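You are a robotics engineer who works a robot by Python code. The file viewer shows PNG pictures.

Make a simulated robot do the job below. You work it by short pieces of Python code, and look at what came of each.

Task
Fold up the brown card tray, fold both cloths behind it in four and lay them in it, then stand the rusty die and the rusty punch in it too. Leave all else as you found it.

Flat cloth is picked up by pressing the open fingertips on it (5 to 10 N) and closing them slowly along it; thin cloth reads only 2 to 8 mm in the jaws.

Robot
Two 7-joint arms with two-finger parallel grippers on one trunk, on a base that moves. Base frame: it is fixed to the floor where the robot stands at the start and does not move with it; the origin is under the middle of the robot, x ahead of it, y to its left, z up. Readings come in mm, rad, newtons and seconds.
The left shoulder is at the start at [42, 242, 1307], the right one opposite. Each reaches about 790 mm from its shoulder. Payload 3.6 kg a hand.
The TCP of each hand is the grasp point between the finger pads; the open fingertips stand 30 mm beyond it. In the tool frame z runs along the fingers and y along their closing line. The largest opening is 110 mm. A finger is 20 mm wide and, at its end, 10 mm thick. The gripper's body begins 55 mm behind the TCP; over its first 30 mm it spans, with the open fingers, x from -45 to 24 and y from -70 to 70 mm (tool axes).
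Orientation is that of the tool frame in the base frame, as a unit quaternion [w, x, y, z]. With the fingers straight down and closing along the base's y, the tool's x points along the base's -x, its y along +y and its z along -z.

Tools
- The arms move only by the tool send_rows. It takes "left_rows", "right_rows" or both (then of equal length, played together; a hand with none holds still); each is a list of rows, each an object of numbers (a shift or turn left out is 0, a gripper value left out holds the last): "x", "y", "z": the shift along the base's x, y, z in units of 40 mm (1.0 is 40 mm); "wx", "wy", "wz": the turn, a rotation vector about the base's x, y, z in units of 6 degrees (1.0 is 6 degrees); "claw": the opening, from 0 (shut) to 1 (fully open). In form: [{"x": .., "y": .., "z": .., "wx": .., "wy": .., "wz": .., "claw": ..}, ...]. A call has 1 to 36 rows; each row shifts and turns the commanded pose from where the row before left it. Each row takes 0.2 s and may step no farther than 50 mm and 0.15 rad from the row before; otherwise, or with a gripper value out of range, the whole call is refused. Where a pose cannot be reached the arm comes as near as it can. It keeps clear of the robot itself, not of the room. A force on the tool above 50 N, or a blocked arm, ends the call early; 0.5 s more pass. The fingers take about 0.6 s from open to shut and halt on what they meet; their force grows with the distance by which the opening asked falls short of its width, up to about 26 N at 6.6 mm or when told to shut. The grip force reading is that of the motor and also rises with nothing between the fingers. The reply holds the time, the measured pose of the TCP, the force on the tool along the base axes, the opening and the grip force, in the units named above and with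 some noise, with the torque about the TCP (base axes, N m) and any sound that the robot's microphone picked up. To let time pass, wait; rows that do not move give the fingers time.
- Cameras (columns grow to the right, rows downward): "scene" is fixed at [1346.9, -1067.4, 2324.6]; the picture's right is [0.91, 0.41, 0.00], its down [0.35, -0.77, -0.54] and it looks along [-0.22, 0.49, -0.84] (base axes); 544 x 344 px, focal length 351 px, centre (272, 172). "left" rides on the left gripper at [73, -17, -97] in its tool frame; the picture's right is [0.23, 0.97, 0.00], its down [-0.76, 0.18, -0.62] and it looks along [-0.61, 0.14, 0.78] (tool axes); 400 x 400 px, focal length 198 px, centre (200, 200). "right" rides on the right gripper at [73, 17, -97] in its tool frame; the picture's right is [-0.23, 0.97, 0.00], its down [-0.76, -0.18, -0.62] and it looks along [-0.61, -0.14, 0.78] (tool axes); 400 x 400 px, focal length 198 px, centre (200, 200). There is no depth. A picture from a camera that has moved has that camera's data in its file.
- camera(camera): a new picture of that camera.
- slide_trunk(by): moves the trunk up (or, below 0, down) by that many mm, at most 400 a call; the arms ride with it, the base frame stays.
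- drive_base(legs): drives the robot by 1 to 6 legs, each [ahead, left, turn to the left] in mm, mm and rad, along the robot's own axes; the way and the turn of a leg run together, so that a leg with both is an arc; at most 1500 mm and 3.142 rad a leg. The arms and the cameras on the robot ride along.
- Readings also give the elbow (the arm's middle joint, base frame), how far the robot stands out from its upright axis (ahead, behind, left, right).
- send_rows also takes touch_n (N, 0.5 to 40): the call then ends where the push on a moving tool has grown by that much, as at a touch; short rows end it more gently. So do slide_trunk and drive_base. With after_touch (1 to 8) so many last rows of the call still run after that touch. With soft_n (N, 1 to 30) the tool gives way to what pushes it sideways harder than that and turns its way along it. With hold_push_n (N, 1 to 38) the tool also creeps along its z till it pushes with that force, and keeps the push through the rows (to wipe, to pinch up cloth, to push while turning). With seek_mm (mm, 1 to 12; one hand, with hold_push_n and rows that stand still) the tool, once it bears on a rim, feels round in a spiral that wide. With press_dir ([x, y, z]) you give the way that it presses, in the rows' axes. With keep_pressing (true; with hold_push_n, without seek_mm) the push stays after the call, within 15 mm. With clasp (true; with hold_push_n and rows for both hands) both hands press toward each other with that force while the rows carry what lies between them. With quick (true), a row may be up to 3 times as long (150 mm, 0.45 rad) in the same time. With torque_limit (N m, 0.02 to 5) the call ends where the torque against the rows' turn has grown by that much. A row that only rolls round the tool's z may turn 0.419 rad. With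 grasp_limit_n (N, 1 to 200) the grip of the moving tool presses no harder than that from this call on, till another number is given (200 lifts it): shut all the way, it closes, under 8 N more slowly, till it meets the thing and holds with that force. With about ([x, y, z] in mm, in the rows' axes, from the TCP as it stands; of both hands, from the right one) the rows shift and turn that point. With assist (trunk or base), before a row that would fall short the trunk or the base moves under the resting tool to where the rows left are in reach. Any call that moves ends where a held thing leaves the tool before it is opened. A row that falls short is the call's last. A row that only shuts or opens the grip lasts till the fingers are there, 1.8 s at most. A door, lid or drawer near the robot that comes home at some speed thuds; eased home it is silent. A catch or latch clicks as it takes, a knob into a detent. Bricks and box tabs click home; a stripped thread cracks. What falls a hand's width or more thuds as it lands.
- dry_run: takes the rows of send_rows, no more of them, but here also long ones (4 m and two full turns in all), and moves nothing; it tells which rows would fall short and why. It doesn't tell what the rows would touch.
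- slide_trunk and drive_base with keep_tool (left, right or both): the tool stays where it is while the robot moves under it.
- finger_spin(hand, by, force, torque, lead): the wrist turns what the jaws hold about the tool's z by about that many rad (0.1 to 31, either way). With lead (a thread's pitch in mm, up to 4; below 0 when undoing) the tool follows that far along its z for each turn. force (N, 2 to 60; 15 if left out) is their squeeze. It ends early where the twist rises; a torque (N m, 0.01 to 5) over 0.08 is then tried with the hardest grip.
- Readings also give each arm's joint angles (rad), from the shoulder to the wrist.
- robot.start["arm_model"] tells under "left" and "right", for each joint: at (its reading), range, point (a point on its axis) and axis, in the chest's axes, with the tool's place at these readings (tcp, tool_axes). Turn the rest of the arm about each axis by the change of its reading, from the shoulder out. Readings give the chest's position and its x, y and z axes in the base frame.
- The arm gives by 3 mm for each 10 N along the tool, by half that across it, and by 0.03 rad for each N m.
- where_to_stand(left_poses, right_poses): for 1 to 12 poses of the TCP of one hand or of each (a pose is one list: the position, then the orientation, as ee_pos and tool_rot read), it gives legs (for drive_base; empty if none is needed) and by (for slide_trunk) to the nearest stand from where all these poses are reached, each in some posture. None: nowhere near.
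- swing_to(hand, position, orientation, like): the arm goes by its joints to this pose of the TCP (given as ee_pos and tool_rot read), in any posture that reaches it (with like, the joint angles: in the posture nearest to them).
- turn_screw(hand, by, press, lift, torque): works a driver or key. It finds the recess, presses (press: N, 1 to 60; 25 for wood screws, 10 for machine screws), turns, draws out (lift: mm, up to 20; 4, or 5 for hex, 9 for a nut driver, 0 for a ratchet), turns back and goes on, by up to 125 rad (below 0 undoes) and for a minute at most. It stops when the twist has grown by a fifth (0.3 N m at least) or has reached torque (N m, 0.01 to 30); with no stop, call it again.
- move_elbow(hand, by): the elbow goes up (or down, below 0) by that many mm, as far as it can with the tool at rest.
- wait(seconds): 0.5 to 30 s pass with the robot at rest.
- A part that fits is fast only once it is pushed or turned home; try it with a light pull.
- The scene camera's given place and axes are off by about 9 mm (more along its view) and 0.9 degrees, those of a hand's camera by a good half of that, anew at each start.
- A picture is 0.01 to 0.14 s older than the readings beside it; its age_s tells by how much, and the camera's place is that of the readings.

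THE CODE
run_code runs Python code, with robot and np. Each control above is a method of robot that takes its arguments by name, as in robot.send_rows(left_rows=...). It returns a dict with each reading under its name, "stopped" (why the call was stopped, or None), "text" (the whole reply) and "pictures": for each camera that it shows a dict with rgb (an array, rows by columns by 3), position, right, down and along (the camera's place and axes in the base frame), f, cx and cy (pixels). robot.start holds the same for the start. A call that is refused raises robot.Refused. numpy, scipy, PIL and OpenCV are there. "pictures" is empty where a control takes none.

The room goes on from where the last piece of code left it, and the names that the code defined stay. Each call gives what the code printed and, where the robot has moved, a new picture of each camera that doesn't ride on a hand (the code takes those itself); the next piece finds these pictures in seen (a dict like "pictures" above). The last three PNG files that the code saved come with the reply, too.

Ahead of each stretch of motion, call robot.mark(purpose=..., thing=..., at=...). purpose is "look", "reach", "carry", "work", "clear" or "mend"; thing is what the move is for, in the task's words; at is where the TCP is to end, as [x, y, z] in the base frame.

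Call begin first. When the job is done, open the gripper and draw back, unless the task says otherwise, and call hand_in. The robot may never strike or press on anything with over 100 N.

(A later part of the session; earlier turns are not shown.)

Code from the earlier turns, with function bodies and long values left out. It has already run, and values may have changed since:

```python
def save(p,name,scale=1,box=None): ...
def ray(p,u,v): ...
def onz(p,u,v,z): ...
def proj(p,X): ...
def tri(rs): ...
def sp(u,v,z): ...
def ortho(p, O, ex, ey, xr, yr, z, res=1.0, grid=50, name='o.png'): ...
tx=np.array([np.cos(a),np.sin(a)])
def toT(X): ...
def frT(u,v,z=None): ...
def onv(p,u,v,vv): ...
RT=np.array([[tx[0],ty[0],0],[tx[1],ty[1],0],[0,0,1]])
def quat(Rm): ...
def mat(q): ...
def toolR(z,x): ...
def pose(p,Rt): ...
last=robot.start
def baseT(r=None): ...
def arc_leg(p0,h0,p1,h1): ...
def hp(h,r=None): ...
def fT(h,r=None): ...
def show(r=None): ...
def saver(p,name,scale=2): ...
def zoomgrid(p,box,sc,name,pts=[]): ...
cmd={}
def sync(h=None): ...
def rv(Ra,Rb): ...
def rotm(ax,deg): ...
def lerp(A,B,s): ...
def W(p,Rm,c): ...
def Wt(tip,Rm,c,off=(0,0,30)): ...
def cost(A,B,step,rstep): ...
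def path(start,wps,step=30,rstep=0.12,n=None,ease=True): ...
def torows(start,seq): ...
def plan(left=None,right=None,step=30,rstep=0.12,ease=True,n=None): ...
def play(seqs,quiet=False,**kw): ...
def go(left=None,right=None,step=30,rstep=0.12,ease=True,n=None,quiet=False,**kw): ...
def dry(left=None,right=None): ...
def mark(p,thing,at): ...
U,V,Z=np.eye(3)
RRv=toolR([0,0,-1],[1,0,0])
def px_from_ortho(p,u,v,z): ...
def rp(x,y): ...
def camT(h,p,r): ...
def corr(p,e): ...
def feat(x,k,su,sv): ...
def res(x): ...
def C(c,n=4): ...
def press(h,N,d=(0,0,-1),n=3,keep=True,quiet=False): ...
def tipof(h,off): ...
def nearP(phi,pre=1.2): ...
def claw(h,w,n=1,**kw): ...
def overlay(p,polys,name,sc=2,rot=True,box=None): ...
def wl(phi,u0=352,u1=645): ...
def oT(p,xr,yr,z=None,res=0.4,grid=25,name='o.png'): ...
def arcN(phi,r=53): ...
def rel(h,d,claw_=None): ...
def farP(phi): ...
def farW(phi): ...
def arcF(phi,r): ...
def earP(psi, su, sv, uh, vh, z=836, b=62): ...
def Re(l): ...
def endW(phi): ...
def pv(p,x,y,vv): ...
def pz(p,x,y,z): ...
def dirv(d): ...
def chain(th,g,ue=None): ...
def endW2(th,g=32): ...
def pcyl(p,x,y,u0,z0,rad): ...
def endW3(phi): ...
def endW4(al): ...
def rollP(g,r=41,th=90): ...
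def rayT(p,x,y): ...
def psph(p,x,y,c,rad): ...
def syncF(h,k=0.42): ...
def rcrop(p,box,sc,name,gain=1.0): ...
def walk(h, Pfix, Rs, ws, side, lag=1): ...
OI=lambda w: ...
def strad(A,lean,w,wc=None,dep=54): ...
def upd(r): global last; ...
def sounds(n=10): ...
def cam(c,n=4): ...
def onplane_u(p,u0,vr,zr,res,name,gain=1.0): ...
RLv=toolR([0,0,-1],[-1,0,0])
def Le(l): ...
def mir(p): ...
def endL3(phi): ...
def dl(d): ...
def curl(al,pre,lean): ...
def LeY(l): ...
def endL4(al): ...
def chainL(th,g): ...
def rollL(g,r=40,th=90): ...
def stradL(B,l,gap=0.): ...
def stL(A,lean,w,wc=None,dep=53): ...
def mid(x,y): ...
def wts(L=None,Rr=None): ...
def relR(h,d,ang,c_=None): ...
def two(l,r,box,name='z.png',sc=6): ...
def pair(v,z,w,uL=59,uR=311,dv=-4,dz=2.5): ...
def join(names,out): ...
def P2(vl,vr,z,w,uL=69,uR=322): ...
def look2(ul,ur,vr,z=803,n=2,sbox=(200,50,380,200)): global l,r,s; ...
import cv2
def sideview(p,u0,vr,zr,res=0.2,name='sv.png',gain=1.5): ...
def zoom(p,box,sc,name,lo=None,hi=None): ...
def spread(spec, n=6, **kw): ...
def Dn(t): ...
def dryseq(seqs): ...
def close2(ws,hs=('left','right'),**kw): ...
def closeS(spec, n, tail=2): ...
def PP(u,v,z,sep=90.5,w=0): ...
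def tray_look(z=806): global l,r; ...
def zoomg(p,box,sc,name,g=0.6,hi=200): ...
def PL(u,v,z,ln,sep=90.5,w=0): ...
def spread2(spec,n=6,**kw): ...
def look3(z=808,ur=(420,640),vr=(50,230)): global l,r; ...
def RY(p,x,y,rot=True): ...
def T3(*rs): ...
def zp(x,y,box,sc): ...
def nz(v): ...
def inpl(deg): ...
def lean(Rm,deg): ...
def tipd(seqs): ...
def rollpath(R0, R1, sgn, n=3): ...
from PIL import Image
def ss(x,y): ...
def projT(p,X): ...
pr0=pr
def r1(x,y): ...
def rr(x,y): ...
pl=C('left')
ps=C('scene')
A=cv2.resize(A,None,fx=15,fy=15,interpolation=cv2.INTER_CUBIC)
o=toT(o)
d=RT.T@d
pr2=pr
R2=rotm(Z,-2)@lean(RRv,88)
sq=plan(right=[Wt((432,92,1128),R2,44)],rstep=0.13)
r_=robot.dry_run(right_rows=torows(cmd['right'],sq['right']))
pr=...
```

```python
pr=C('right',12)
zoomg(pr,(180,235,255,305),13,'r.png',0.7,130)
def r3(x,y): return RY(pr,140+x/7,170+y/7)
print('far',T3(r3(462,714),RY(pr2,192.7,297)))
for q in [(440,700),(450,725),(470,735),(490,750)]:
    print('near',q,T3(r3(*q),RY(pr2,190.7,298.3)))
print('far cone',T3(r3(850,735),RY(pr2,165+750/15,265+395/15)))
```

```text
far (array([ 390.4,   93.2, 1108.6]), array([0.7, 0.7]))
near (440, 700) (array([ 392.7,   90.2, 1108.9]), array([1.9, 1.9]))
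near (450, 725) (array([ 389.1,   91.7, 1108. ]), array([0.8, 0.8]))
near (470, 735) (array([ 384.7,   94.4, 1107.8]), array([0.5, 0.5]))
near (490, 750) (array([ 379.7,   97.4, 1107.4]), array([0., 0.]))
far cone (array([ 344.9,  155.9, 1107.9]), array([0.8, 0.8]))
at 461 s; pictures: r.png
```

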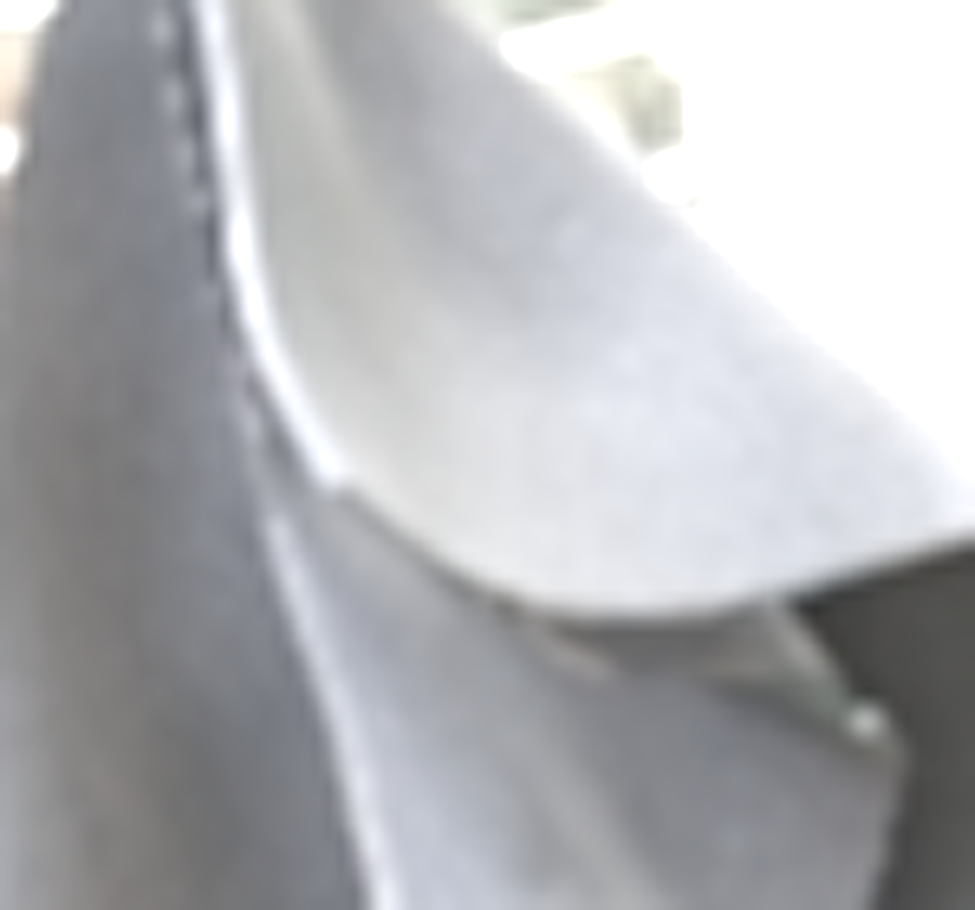

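```python
pr3=pr
RLy=rotm(Z,45)@lean(RLv,36)
sq=plan(left=[Wt((335,55,1197),RLy,0)],rstep=0.1)
r_=robot.dry_run(left_rows=torows(cmd['left'],sq['left']));print(r_['text'][:300])
if 'every row' in r_['text']:
    mark('mend','grey cloth',(348,68,1221))
    play(sq)
    pr=C('right',8)
    zoomg(pr,(110,170,260,350),6,'r.png',0.7,150)
```

```text
left hand would fall short: row 5, 7 (row 5: joint 2, 6 at its end (1 is at the shoulder); short by 4.0 mm and 0.087 rad; the last pose is in reach with the trunk moved by 50.0 mm; with assist the robot looks for a place from which the rows are in reach)
at 461 s; pictures: scene
```

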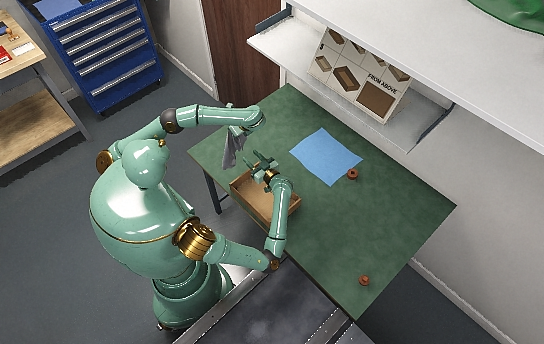

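```python
RLy=rotm(Z,27)@lean(RLv,36)
R2=rotm(Z,-16)@lean(RRv,88)
sq=plan(left=[Wt((332,95,1190),RLy,0)],right=[Wt((412,88,1118),R2,44)],rstep=0.1)
r_=robot.dry_run(left_rows=torows(cmd['left'],sq['left']),right_rows=torows(cmd['right'],sq['right']));print(r_['text'][:300])
if 'every row' in r_['text']:
    mark('reach','grey cloth',(440,80,1119))
    play(sq)
    pr=C('right',10)
    zoomg(pr,(120,170,270,350),6,'r.png',0.7,150)
```

```text
left hand would fall short: row 4 (row 4: joint 2, 6 at its end (1 is at the shoulder); short by 1.0 mm and 0.087 rad; no clear posture reaches the last pose from here; it does with the base 100.0 mm ahead and 0.0 to the left; it does with the tool turned by [0.419, 0.035, -0.314] rad about the base
at 461 s; pictures: scene
```

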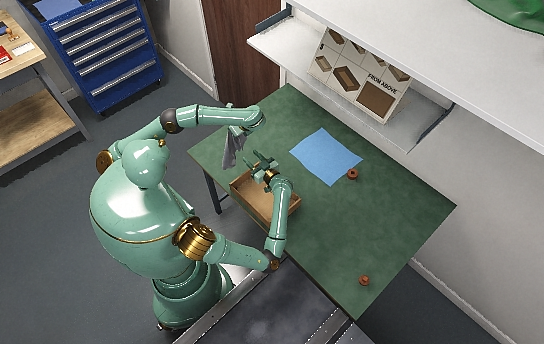

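```python
R2=rotm(Z,-45)@lean(RRv,88)
sq=plan(right=[Wt((412,72,1122),R2,44)],rstep=0.13)
r_=robot.dry_run(right_rows=torows(cmd['right'],sq['right']));print(r_['text'][:300])
if 'every row' in r_['text']:
    mark('reach','grey cloth',(433,51,1123))
    play(sq)
    pr=C('right',10)
    zoomg(pr,(120,170,270,350),6,'r.png',0.7,150)
```

```text
every row is in reach
t 462.8 stopped None base [ 396. -391.] 94.9 chest [ 394. -343. 1208.]
  left tcp [ 358.4  108.1 1221.2] tip [ 340.8  108.1 1196.9] z [-0.59  0.   -0.81] x [-0.81  0.    0.59] F [-0.   0.9 -0.8] w 2.9 gf 10.3
  right tcp [ 433.2   51.7 1121.9] tip [ 412.2   73.1 1121.1] z [-0.7   0.71 -0.03] x [ 0.02 -0.02 -1.  ] F [0.1 0.5 0.2] w 45.2 gf 0.1
  > right joints allow a turn about the tool's z of: [0.0, 0.0]
   err right [ 0.   0.9 -1.1] [ 0.4  0.2 -0.5]
at 463 s; pictures: scene, r.png
```

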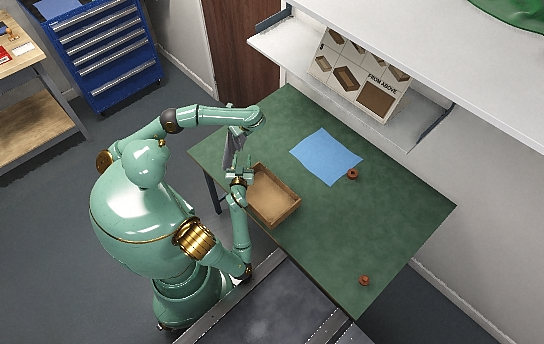

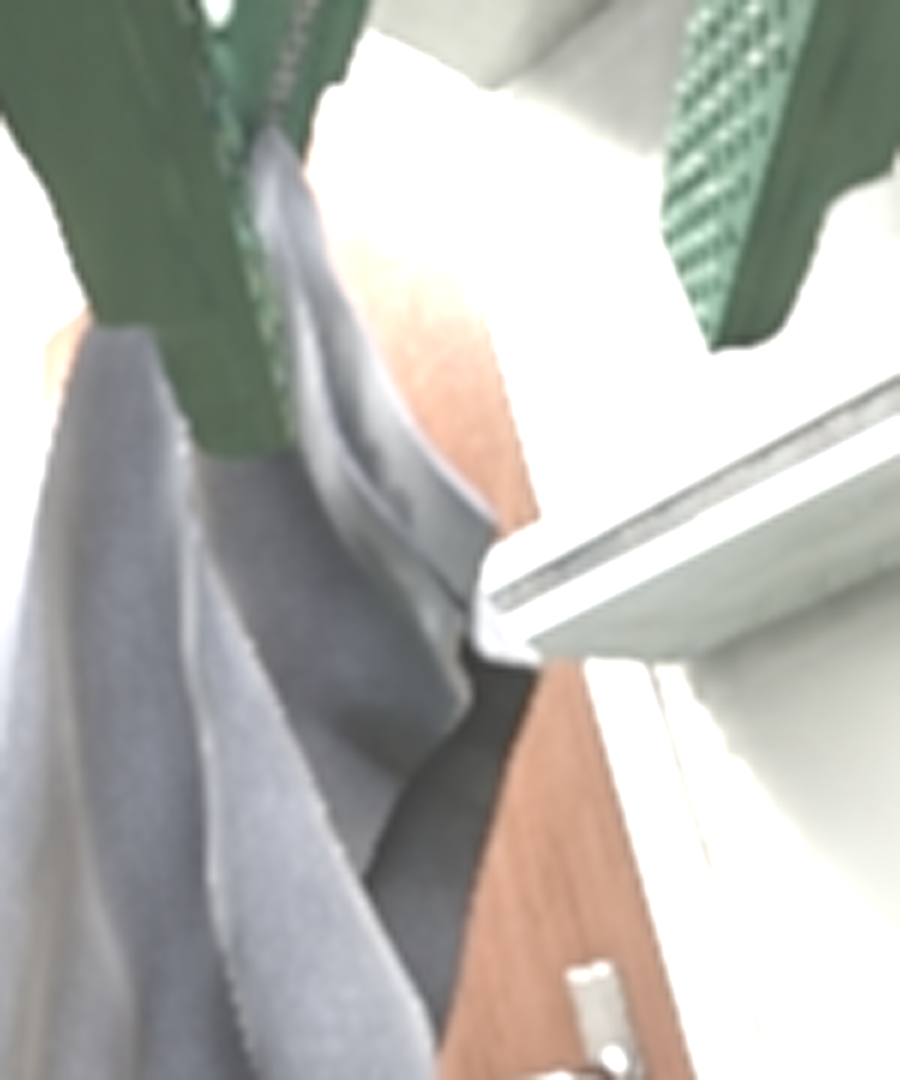

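```python
pr4=pr
print('far',T3(RY(pr4,203,257),RY(pr3,206,272),RY(pr2,192.7,297)))
print('near',T3(RY(pr4,197.5,271.7),RY(pr3,218.5,281.2),RY(pr2,190.7,298.3)),T3(RY(pr4,197.5,271.7),RY(pr3,218.5,281.2)))
print('near edge end',T3(RY(pr4,120+470/6,170+690/6),RY(pr3,180+860/13,235+720/13)))
print('jaw',T3(RY(pr4,120+270/6,170+128/6),RY(pr3,140+355/7,170+225/7)))
```

```text
far (array([ 391.5,   92.4, 1109.2]), array([1.7, 1. , 1.3]))
near (array([ 370.8,  104.6, 1106.8]), array([1.5, 1.9, 1.4])) (array([ 372.1,  104.7, 1106.1]), array([1.5, 1.5]))
near edge end (array([ 345.1,  133.5, 1101.5]), array([4.9, 4.9]))
jaw (array([ 353.2,  101.4, 1207.8]), array([1.4, 1.4]))
at 463 s; pictures: none, as the robot has not moved
```

```python
sq=plan(left=[Wt((296,132,1186),lean(RLv,2),0)],rstep=0.08)
r_=robot.dry_run(left_rows=torows(cmd['left'],sq['left']));print(r_['text'][:300])
if 'every row' in r_['text']:
    mark('mend','grey cloth',(297,132,1216))
    play(sq)
    pr=C('right',10);pl=C('left',6);ps=C('scene')
    zoomg(pr,(120,170,270,350),6,'r.png',0.8,200)
    zoomg(pl,(140,140,300,320),4,'l.png',0.8,255)
```

```text
every row is in reach
t 465.1 stopped None base [ 396. -391.] 94.9 chest [ 393. -343. 1208.]
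  left tcp [ 296.9  130.6 1217.5] tip [ 295.9  130.6 1187.5] z [-0.03  0.   -1.  ] x [-1.   -0.    0.03] F [ 0.  -0.1 -0.5] w 2.9 gf 10.6
  right tcp [ 432.2   51.3 1121.4] tip [ 411.2   72.7 1120.5] z [-0.7   0.71 -0.03] x [ 0.02 -0.02 -1.  ] F [-0.   0.6  0.1] w 45.2 gf 0.2
  > left joints allow a turn about the tool's z of: [4.712, -1.396]
   err left [-0.1 -1.4  1.5] [ 0.1 -0.   0.1]
at 467 s; pictures: scene, r.png, l.png
```

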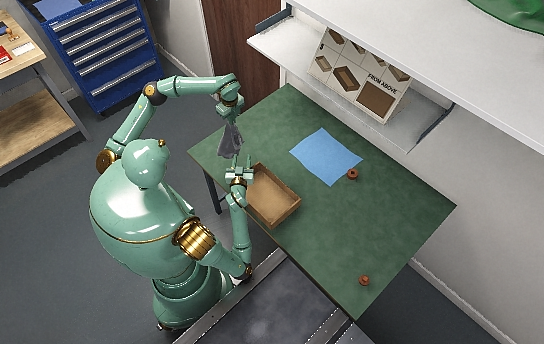

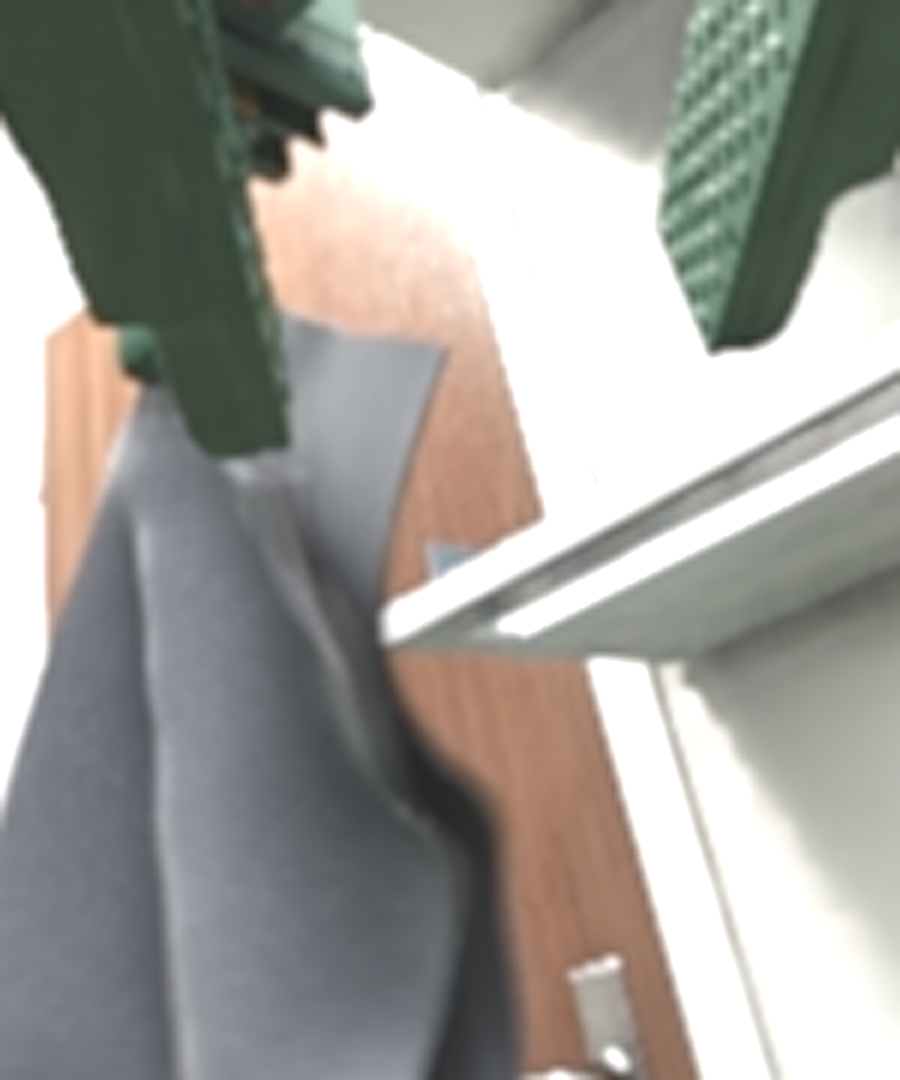

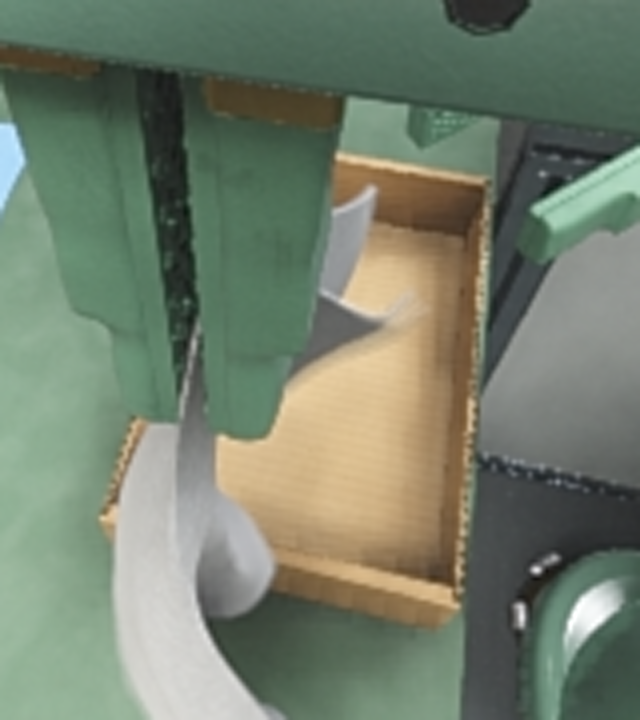

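```python
pr=C('right',8);pl=C('left',6);ps=C('scene')
zoomg(pr,(130,200,230,320),8,'r.png',0.8,170)
zoomg(pl,(190,160,280,250),8,'l.png',0.8,255)
A=np.asarray(ps['rgb']).astype(np.float32)[108:168,210:254]
A=cv2.resize(A,None,fx=15,fy=15,interpolation=cv2.INTER_CUBIC)
Image.fromarray(np.clip((A-30)/(150-30)*255,0,255).astype(np.uint8)).save('s.png')
```

```text
at 467 s; pictures: r.png, l.png, s.png
```

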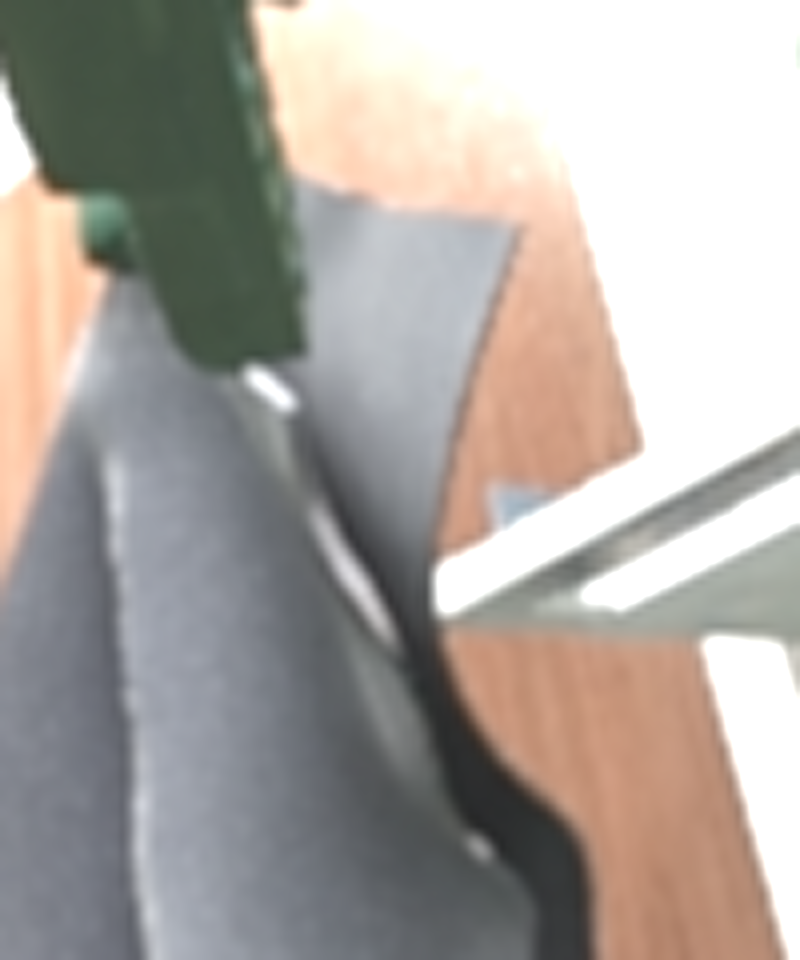

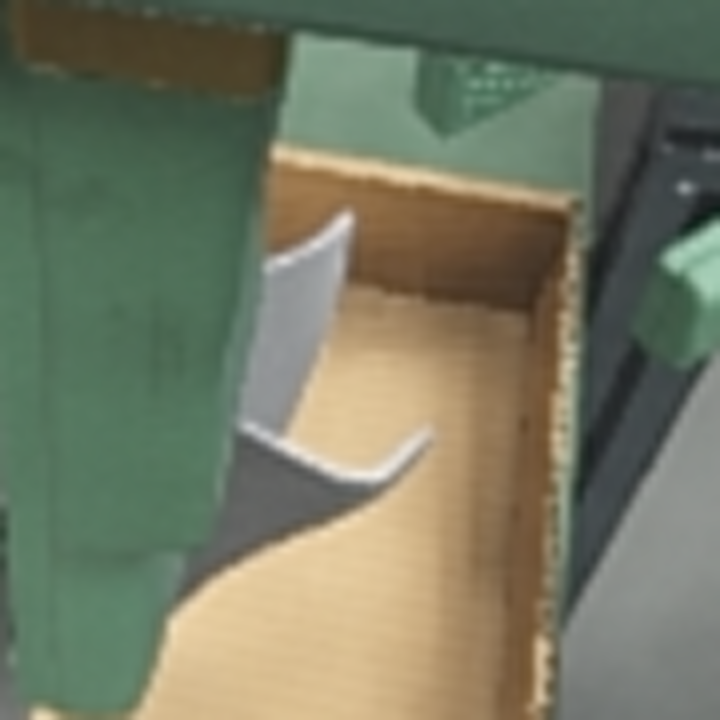

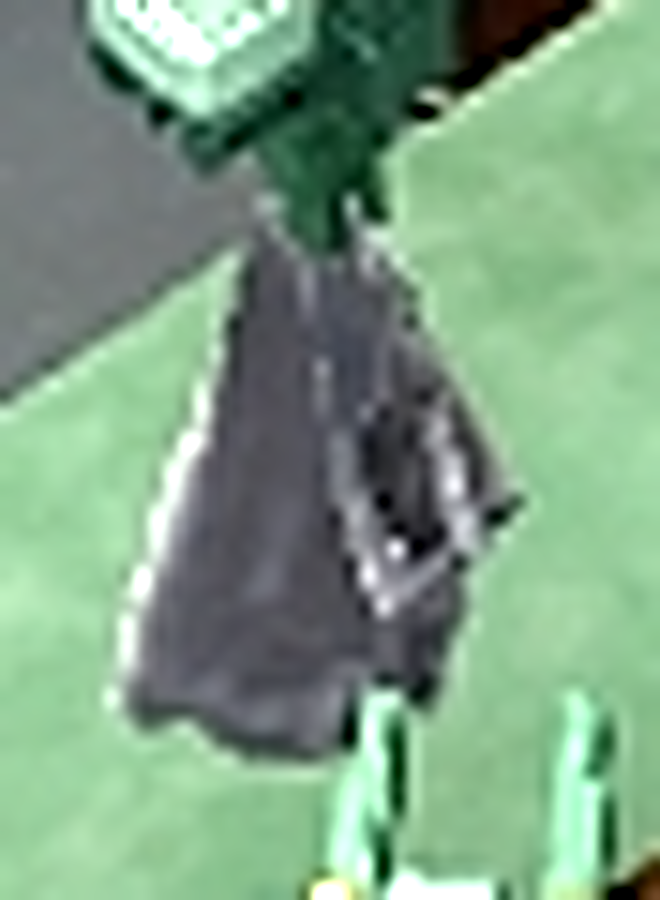

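```python
def rq(x,y): return RY(pr,130+x/8,200+y/8)
def lq(x,y): return RY(pl,190+x/8,160+y/8)
def sq_(x,y): return RY(ps,210+x/15,108+y/15,rot=False)
print('A far',T3(rq(520,225),lq(350,212)),T3(rq(520,225),sq_(478,550)))
print('B near',T3(rq(297,410),lq(432,430)),T3(rq(297,410),sq_(382,612)))
print('near edge pt',T3(rq(245,372),lq(375,480)))
print('right far fingertip seen from left', 400-projT(pl,hp('right')[0]+hp('right')[1]@np.array([0,-22.6,30])),400-projT(pl,hp('right')[0]+hp('right')[1]@np.array([0,22.6,30])))
print('obs',190+445/8,160+130/8,190+640/8,160+315/8)
```

```text
A far (array([ 378.1,  108.5, 1148.1]), array([1.3, 1.3])) (array([ 382.1,  102.4, 1143.1]), array([0.2, 0.2]))
B near (array([ 355.2,   92.1, 1133.2]), array([2.5, 2.5])) (array([ 368. ,   77.3, 1123.5]), array([0.3, 0.3]))
near edge pt (array([ 337.9,   99.4, 1147. ]), array([2.1, 2.1]))
right far fingertip seen from left [251.11150544 175.54607313] [276.15281997 199.11659279]
obs 245.625 176.25 270.0 199.375
at 467 s; pictures: none, as the robot has not moved
```

```python
Ac=np.array([382,103,1144.]);Bc=np.array([364,82,1127.]);M=np.array([292,125,1202.])
K=(Ac+Bc)/2;yv=nz(Ac-Bc);tv=M-K;tv=nz(tv-yv*(tv@yv));ev=np.cross(tv,yv)
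print(K,yv.round(2),tv.round(2),ev.round(2))
a=np.radians(28)
zv=ev*np.cos(a)+tv*np.sin(a);xv=-(tv*np.cos(a)-ev*np.sin(a))
RG=toolR(zv,xv);print(RG.round(2))
tipG=K+19*ev+16*tv
sq=plan(right=[Wt(tipG-38*zv,RG,60)],rstep=0.12)
s2={'right':sq['right']+path(sq['right'][-1],[Wt(tipG,RG,60)],15)}
r_=robot.dry_run(right_rows=torows(cmd['right'],s2['right']));print(r_['text'][:400]);print(tipG,tipG-38*zv)
```

```text
[ 373.    92.5 1135.5] [0.55 0.65 0.52] [-0.8   0.23  0.56] [-0.24  0.73 -0.64]
[[ 0.59 -0.55 -0.58]
 [ 0.14 -0.65  0.75]
 [-0.79 -0.52 -0.31]]
right hand would fall short: row 1 (row 1: joint 4 at its end (1 is at the shoulder); short by 4.0 mm and 0.052 rad; another posture of the arm reaches the last pose; with assist the robot looks for a place from which the rows are in reach)
[ 355.71688385  110.02394004 1132.15255   ] [ 377.93225416   81.50394521 1143.86097504]
at 467 s; pictures: scene
```

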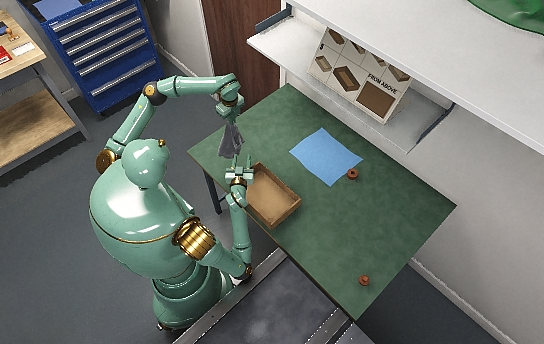

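```python
mark('reach','grey cloth',tipG-30*zv)
play(sq)
pr5=pr
pr=C('right',8);pl=C('left',6)
zoomg(pr,(130,170,270,320),6,'r.png',0.8,190)
zoomg(pl,(190,140,300,260),7,'l.png',0.8,255)
```

```text
t 467.5 stopped None base [ 396. -391.] 44.4 chest [ 393. -343. 1208.]
  left tcp [ 297.1  131.2 1216.5] tip [ 296.   131.2 1186.5] z [-0.04  0.   -1.  ] x [-1.   -0.    0.04] F [-0.   0.1 -0.3] w 2.9 gf 10.8
  right tcp [ 432.5   51.3 1121.4] tip [ 411.5   72.7 1120.5] z [-0.7   0.71 -0.03] x [ 0.02 -0.02 -1.  ] F [ 0.3  0.7 -0.1] w 45.2 gf 0.0
  > right hand out of reach, approached as far as the arm can: row 1 (row 1: joint 4 at its end (1 is at the shoulder); short by 4.0 mm and 0.052 rad)
  > right joints allow a turn about the tool's z of: [1.222, -5.76]
   err right [ 37.1  -7.7 -31.7] [-9.8 35.1  0.7]
at 468 s; pictures: scene, r.png, l.png
```

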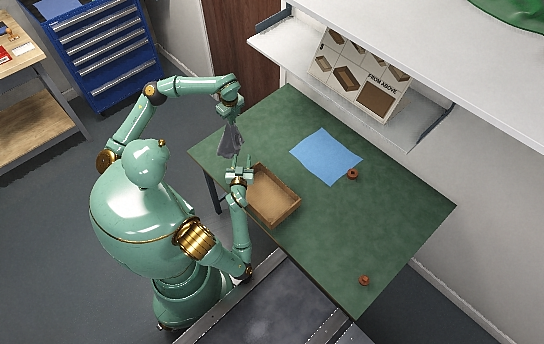

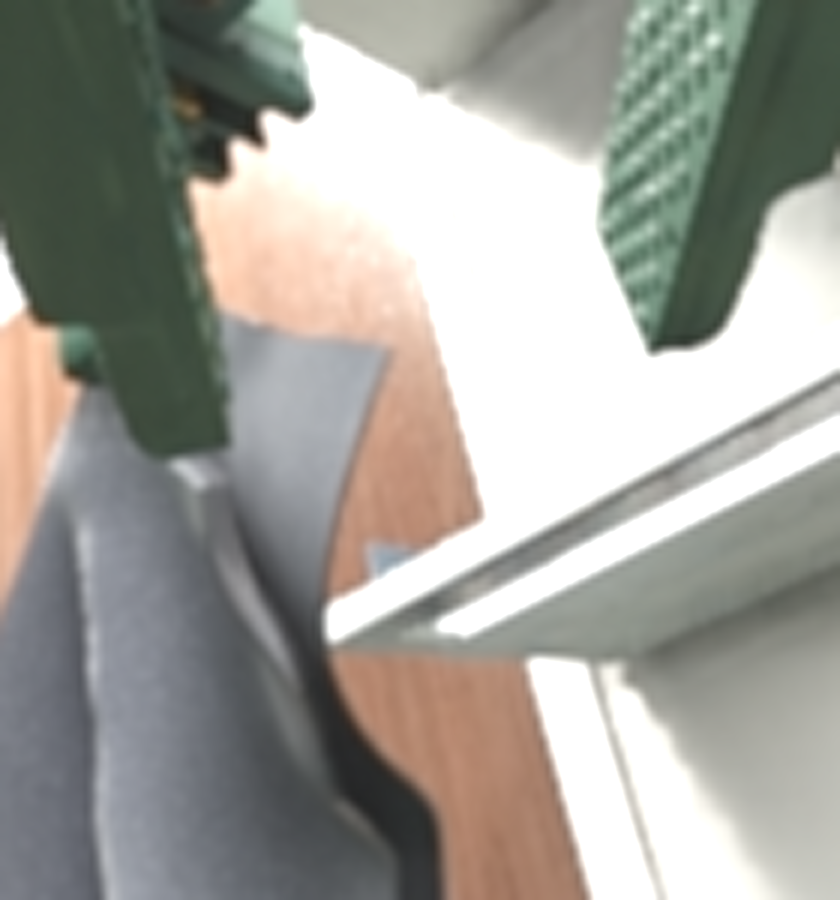

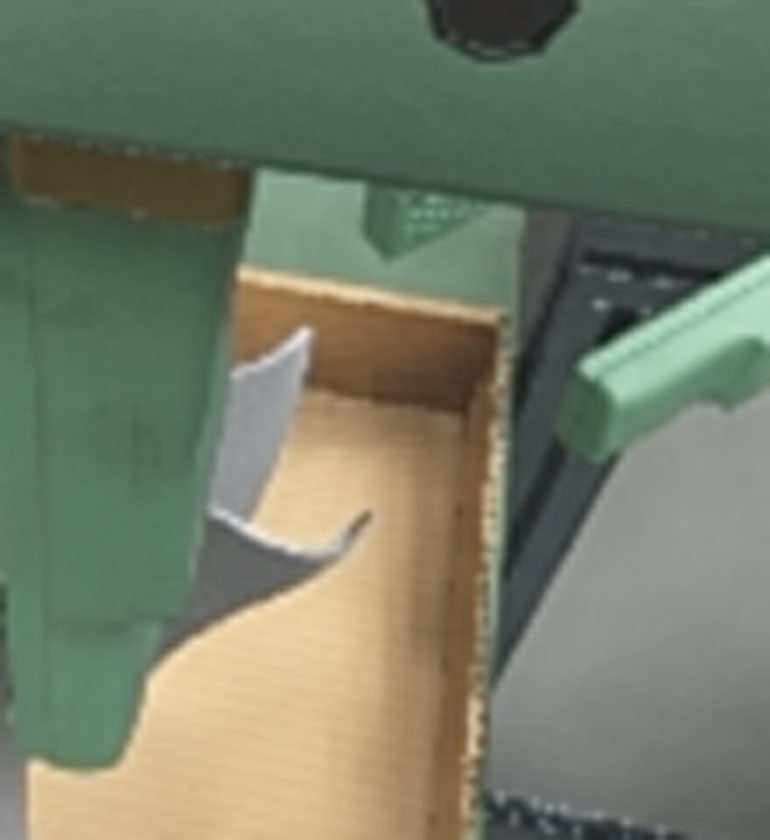

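```python
print(last['text'][:1500])
sync('right')
p0,R0,c0=cmd['right']
sq=plan(right=[W(p0+[-12,6,2],R0,52),Wt(tipG-38*zv,RG,60)],rstep=0.12,ease=False)
s2={'right':sq['right']+path(sq['right'][-1],[Wt(tipG,RG,60)],15)}
r_=robot.dry_run(right_rows=torows(cmd['right'],s2['right']));print(len(sq['right']),r_['text'][:400])
```

```text
t: 467.5
left_ee_pos: [791.7, -226.1, 1216.5]
left_tool_rot: [-0.019, 0.194, 0.981, 0.004]
left_force: [0.0, 0.1, -0.3]
left_moment: [0.0, -0.01, -0.01]
left_gripper_width: 2.9
left_grasp_force: 10.8
left_joint angles: [2.238, 0.164, -1.796, 1.134, -1.792, 2.119, 1.696]
left_elbow: [536.0, -343.0, 1360.1]
right_ee_pos: [886.4, -351.6, 1121.4]
right_tool_rot: [-0.39, 0.596, -0.4, -0.577]
right_force: [0.5, 0.5, -0.1]
right_moment: [-0.01, -0.01, 0.13]
right_gripper_width: 45.2
right_grasp_force: 0.0
right_joint angles: [0.318, 0.332, -0.391, 2.51, 0.712, -1.094, 0.424]
right_elbow: [1048.0, -706.2, 917.0]
right hand out of reach, approached as far as the arm can: row 1 (row 1: joint 4 at its end (1 is at the shoulder); short by 4.0 mm and 0.052 rad)
right joints allow a turn about the tool's z of: [1.222, -5.76]
trunk travel left (down, up): [-321.0, 442.0]
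robot x, y, heading: [683.9, -746.4, 1.264]
stands out: [580.0, 310.0, 340.0, 400.0]
chest position: [699.4, -701.3, 1208.0]
chest axes: [[0.3019, 0.9445, -0.1295], [-0.9525, 0.3044, 0.0001], [0.0395, 0.1233, 0.9916]]
6 every row is in reach
at 468 s; pictures: scene
```

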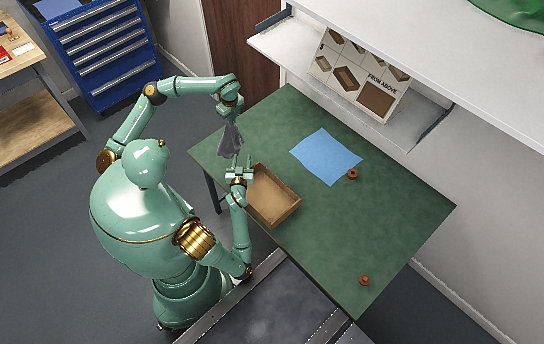

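```python
a=float(np.arctan2(tx[1],tx[0]))
mark('reach','grey cloth',tipG-30*zv)
play(sq)
pr=C('right',8);pl=C('left',6)
zoomg(pr,(130,170,270,320),6,'r.png',0.8,190)
zoomg(pl,(190,140,300,260),7,'l.png',0.8,255)
```

```text
t 469.7 stopped None base [ 396. -391.] 94.9 chest [ 393. -343. 1208.]
  left tcp [ 297.   131.3 1216.5] tip [ 295.8  131.3 1186.5] z [-0.04  0.   -1.  ] x [-1.   -0.    0.04] F [-0.3  0.1 -0.3] w 2.9 gf 10.5
  right tcp [ 395.1   59.5 1153.6] tip [ 377.4   81.9 1144.4] z [-0.59  0.75 -0.31] x [ 0.59  0.14 -0.8 ] F [ 0.3  0.4 -0.1] w 60.2 gf 0.1
  > right joints allow a turn about the tool's z of: [1.222, -5.411]
   err right [-0.4  0.5  0.5] [0.1 0.1 0.3]
at 470 s; pictures: scene, r.png, l.png
```

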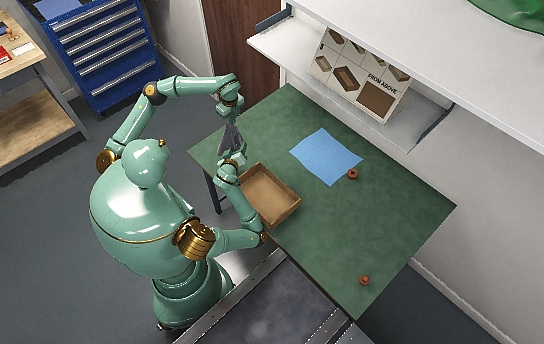

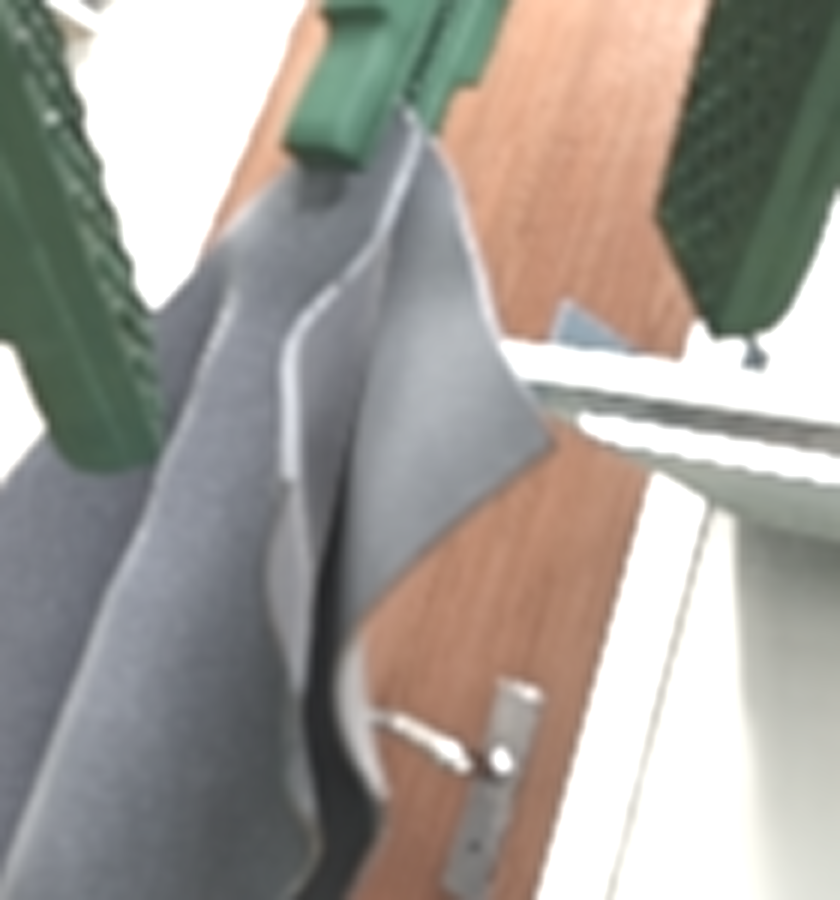

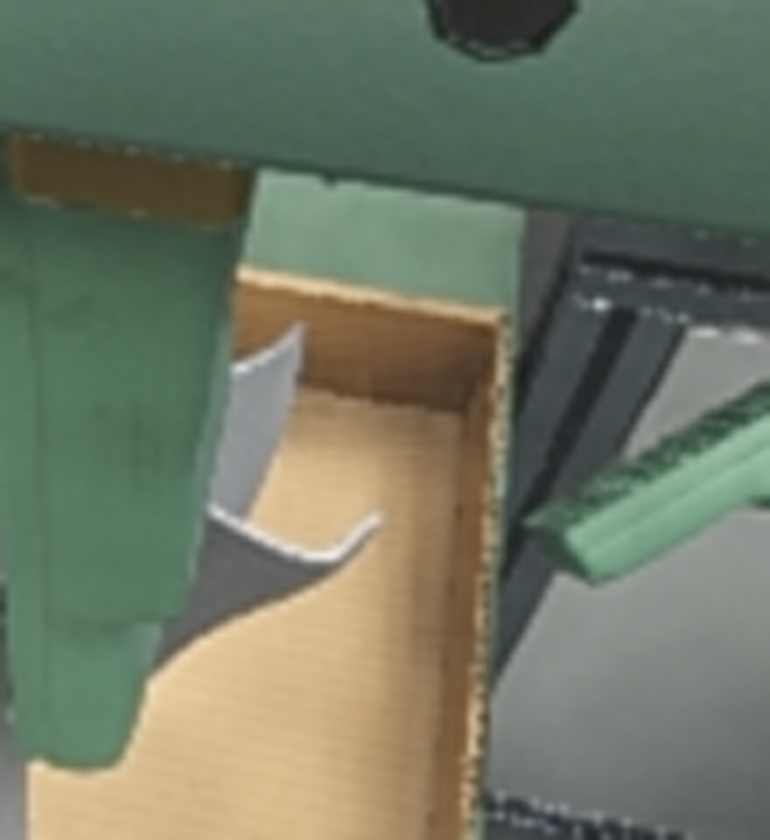

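```python
def rq(x,y): return RY(pr,130+x/6,170+y/6)
def lq(x,y): return RY(pl,190+x/7,140+y/7)
def r5(x,y): return RY(pr5,130+x/8,200+y/8)
pR,RR=hp('right');tipR=pR+30*RR[:,2]
def inT(X): return (RR.T@(np.array(X)-tipR)).round(1)
for nm,(X,e) in dict(A_rl=T3(rq(553,443),lq(302,323)),A_rr=T3(rq(553,443),r5(520,225)),B_rl=T3(rq(290,478),lq(382,515)),B_rr=T3(rq(290,478),r5(297,410)),kink=T3(rq(290,345),lq(330,558)),M=T3(rq(405,100),RY(pl,140+196/4,140+325/4))).items():
    print(nm,X,e,inT(X))
print('near fingertip: told in left',(400-projT(pl,tipR+RR@np.array([0,30,0]))-[190,140])*7,(400-projT(pl,tipR+RR@np.array([10,30,0]))-[190,140])*7,(400-projT(pl,tipR+RR@np.array([-10,30,0]))-[190,140])*7)
print('tips in right',[((400-projT(pr,tipR+RR@np.array(q))-[130,170])*6).round(0) for q in ([10,30,0],[-10,30,0],[10,-30,0],[-10,-30,0])])
```

```text
A_rl [ 380.6  108.  1143.6] [3. 3.] [  6.2 -18.3  17.9]
A_rr [ 385.5   98.1 1140.2] [0.2 0.2] [ 10.4 -12.8   8.7]
B_rl [ 358.2   89.8 1128.6] [3.6 3.6] [ 2.3 13.8 22.1]
B_rr [ 362.2   82.6 1126.9] [0.2 0.2] [ 5.  17.1 14.9]
kink [ 337.    97.9 1147.5] [3.6 3.6] [-24.1  10.3  34.8]
M [ 292.8  131.1 1211.2] [0.4 0.4] [-96.2 -20.1  66.2]
near fingertip: told in left [581.6438446  552.04486634] [558.71402043 545.1904331 ] [606.87872841 559.58835315]
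tips in right [array([166., 489.]), array([148., 329.]), array([704., 372.]), array([642., 231.])]
at 470 s; pictures: none, as the robot has not moved
```

```python
tgt=tipR+RR@np.array([1.0,0.5,38])
mark('reach','grey cloth',tgt-30*zv)
s=plan(right=[Wt(tgt,RG,50)],n=4)
p_,R_,_=s['right'][-1]
s['right']+=[(p_+np.array([0,0,-0.03*(i+1)]),R_,float(w)) for i,w in enumerate([38,26,16,8,0,0,0])]
play(s)
pr=C('right',6);pl=C('left',6)
zoomg(pr,(130,150,270,300),6,'r.png',0.8,190)
zoomg(pl,(190,140,300,260),7,'l.png',0.8,255)
```

```text
t 475.1 stopped None base [ 396. -391.] 94.9 chest [ 393. -343. 1208.]
  left tcp [ 297.1  131.2 1216.5] tip [ 296.   131.2 1186.5] z [-0.04  0.   -1.  ] x [-1.   -0.    0.04] F [-0.3 -0.3 -0.4] w 2.9 gf 10.3
  right tcp [ 372.5   87.8 1140.4] tip [ 354.9  110.2 1131.1] z [-0.59  0.75 -0.31] x [ 0.59  0.14 -0.79] F [-0.1  0.5  0.3] w 2.9 gf 13.5
  > right joints allow a turn about the tool's z of: [1.222, -5.411]
   err right [-0.4  0.2 -0.4] [-0.1 -0.2  0.2]
at 475 s; pictures: scene, r.png, l.png
```

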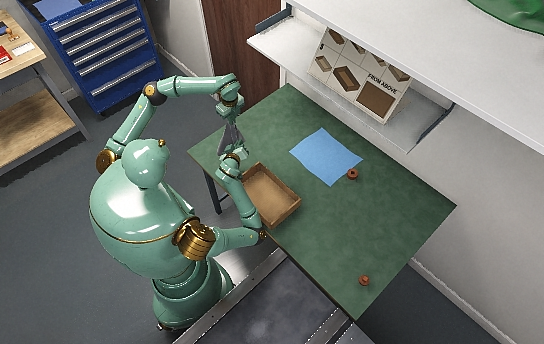

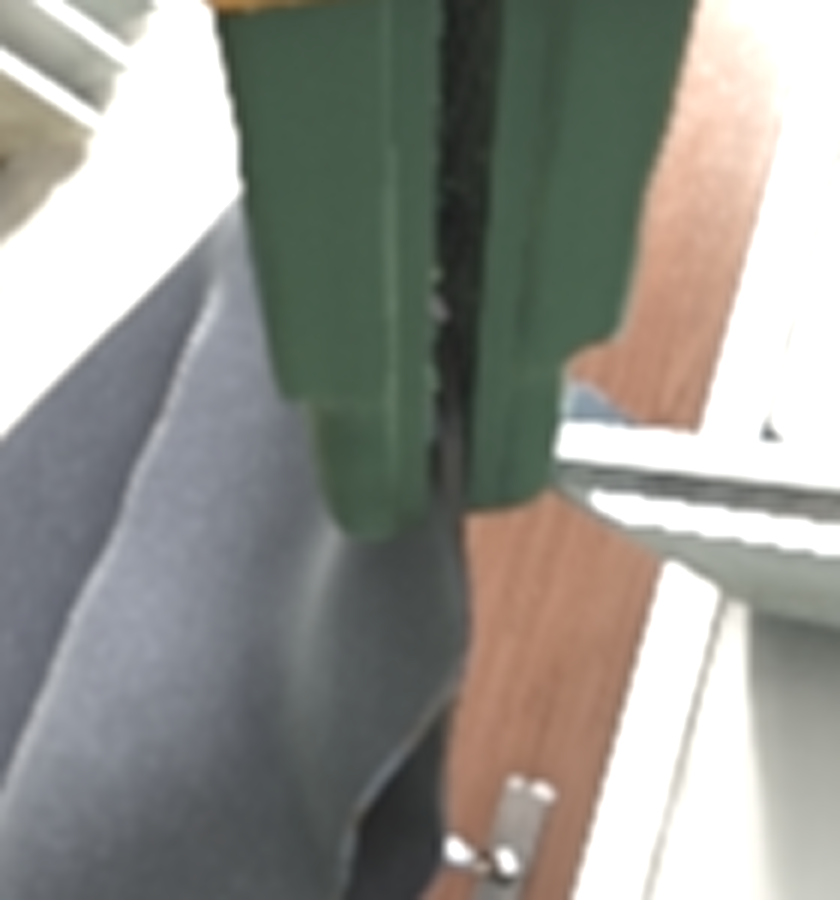

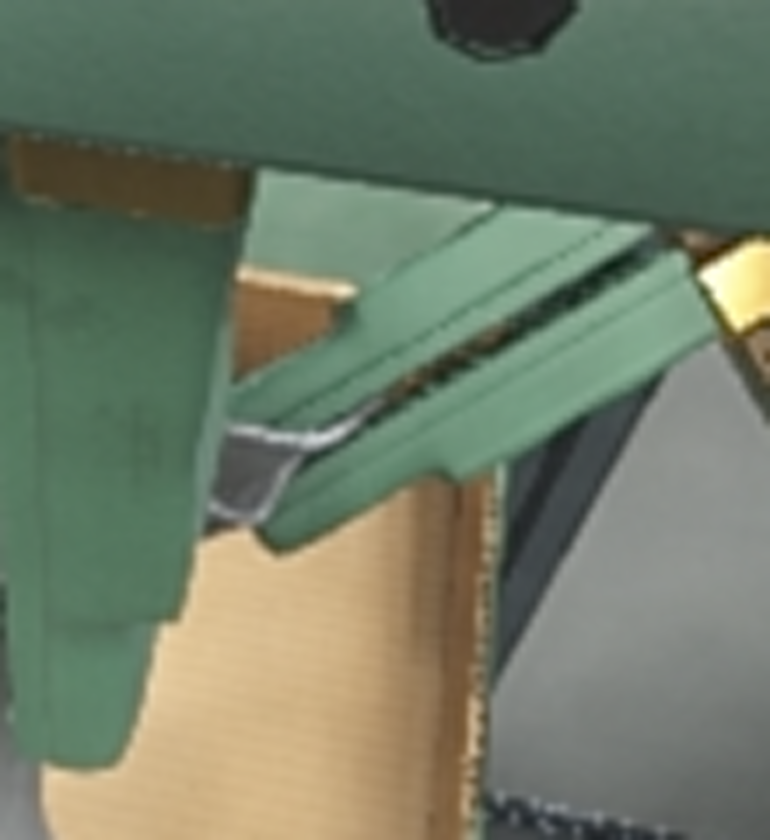

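```python
RLs=lean(RLv,-25);RRs=lean(RRv,25)
sq=plan(left=[Wt((405,112,1180),RLs,0)],right=[Wt((494,112,1180),RRs,0)],rstep=0.11,step=20)
print(tipd(sq))
r_=robot.dry_run(left_rows=torows(cmd['left'],sq['left']),right_rows=torows(cmd['right'],sq['right']));print(r_['text'][:400])
if 'every row' in r_['text']:
    mark('carry','grey cloth',(391,112,1207))
    play(sq)
    pr=C('right',6);pl=C('left',6);ps=C('scene')
    zoomg(pr,(100,150,300,400),4,'r.png',0.8,210)
    zoomg(pl,(100,150,300,400),4,'l.png',0.8,230)
    join(['l.png','r.png'],'lr.png')
    save(ps,'s.png',10,(215,115,305,215))
```

```text
[82, 80, 79, 78, 78, 78, 79, 81, 84, 87, 89]
every row is in reach
t 477.8 stopped None base [ 396. -391.] 94.9 chest [ 393. -343. 1208.]
  left tcp [ 393.3  110.4 1208.6] tip [ 406.1  110.5 1181.4] z [ 0.43  0.   -0.91] x [-0.91  0.   -0.43] F [ 1.3 -0.8  0.5] w 2.9 gf 10.7
  right tcp [ 506.7  112.7 1206.5] tip [ 494.   112.7 1179.3] z [-0.42  0.   -0.91] x [ 0.91 -0.   -0.42] F [-1.5  0.2 -0.1] w 2.9 gf 13.4
  > left joints allow a turn about the tool's z of: [5.061, -0.873]
  > right joints allow a turn about the tool's z of: [3.316, -3.84]
   err left [ 1.  -1.6  1.4] [ 0.2 -0.2 -0.1]
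   err right [ 0.1  0.7 -0.7] [ 0.1  0.1 -0. ]
at 478 s; pictures: scene, l.png, lr.png, s.png
```

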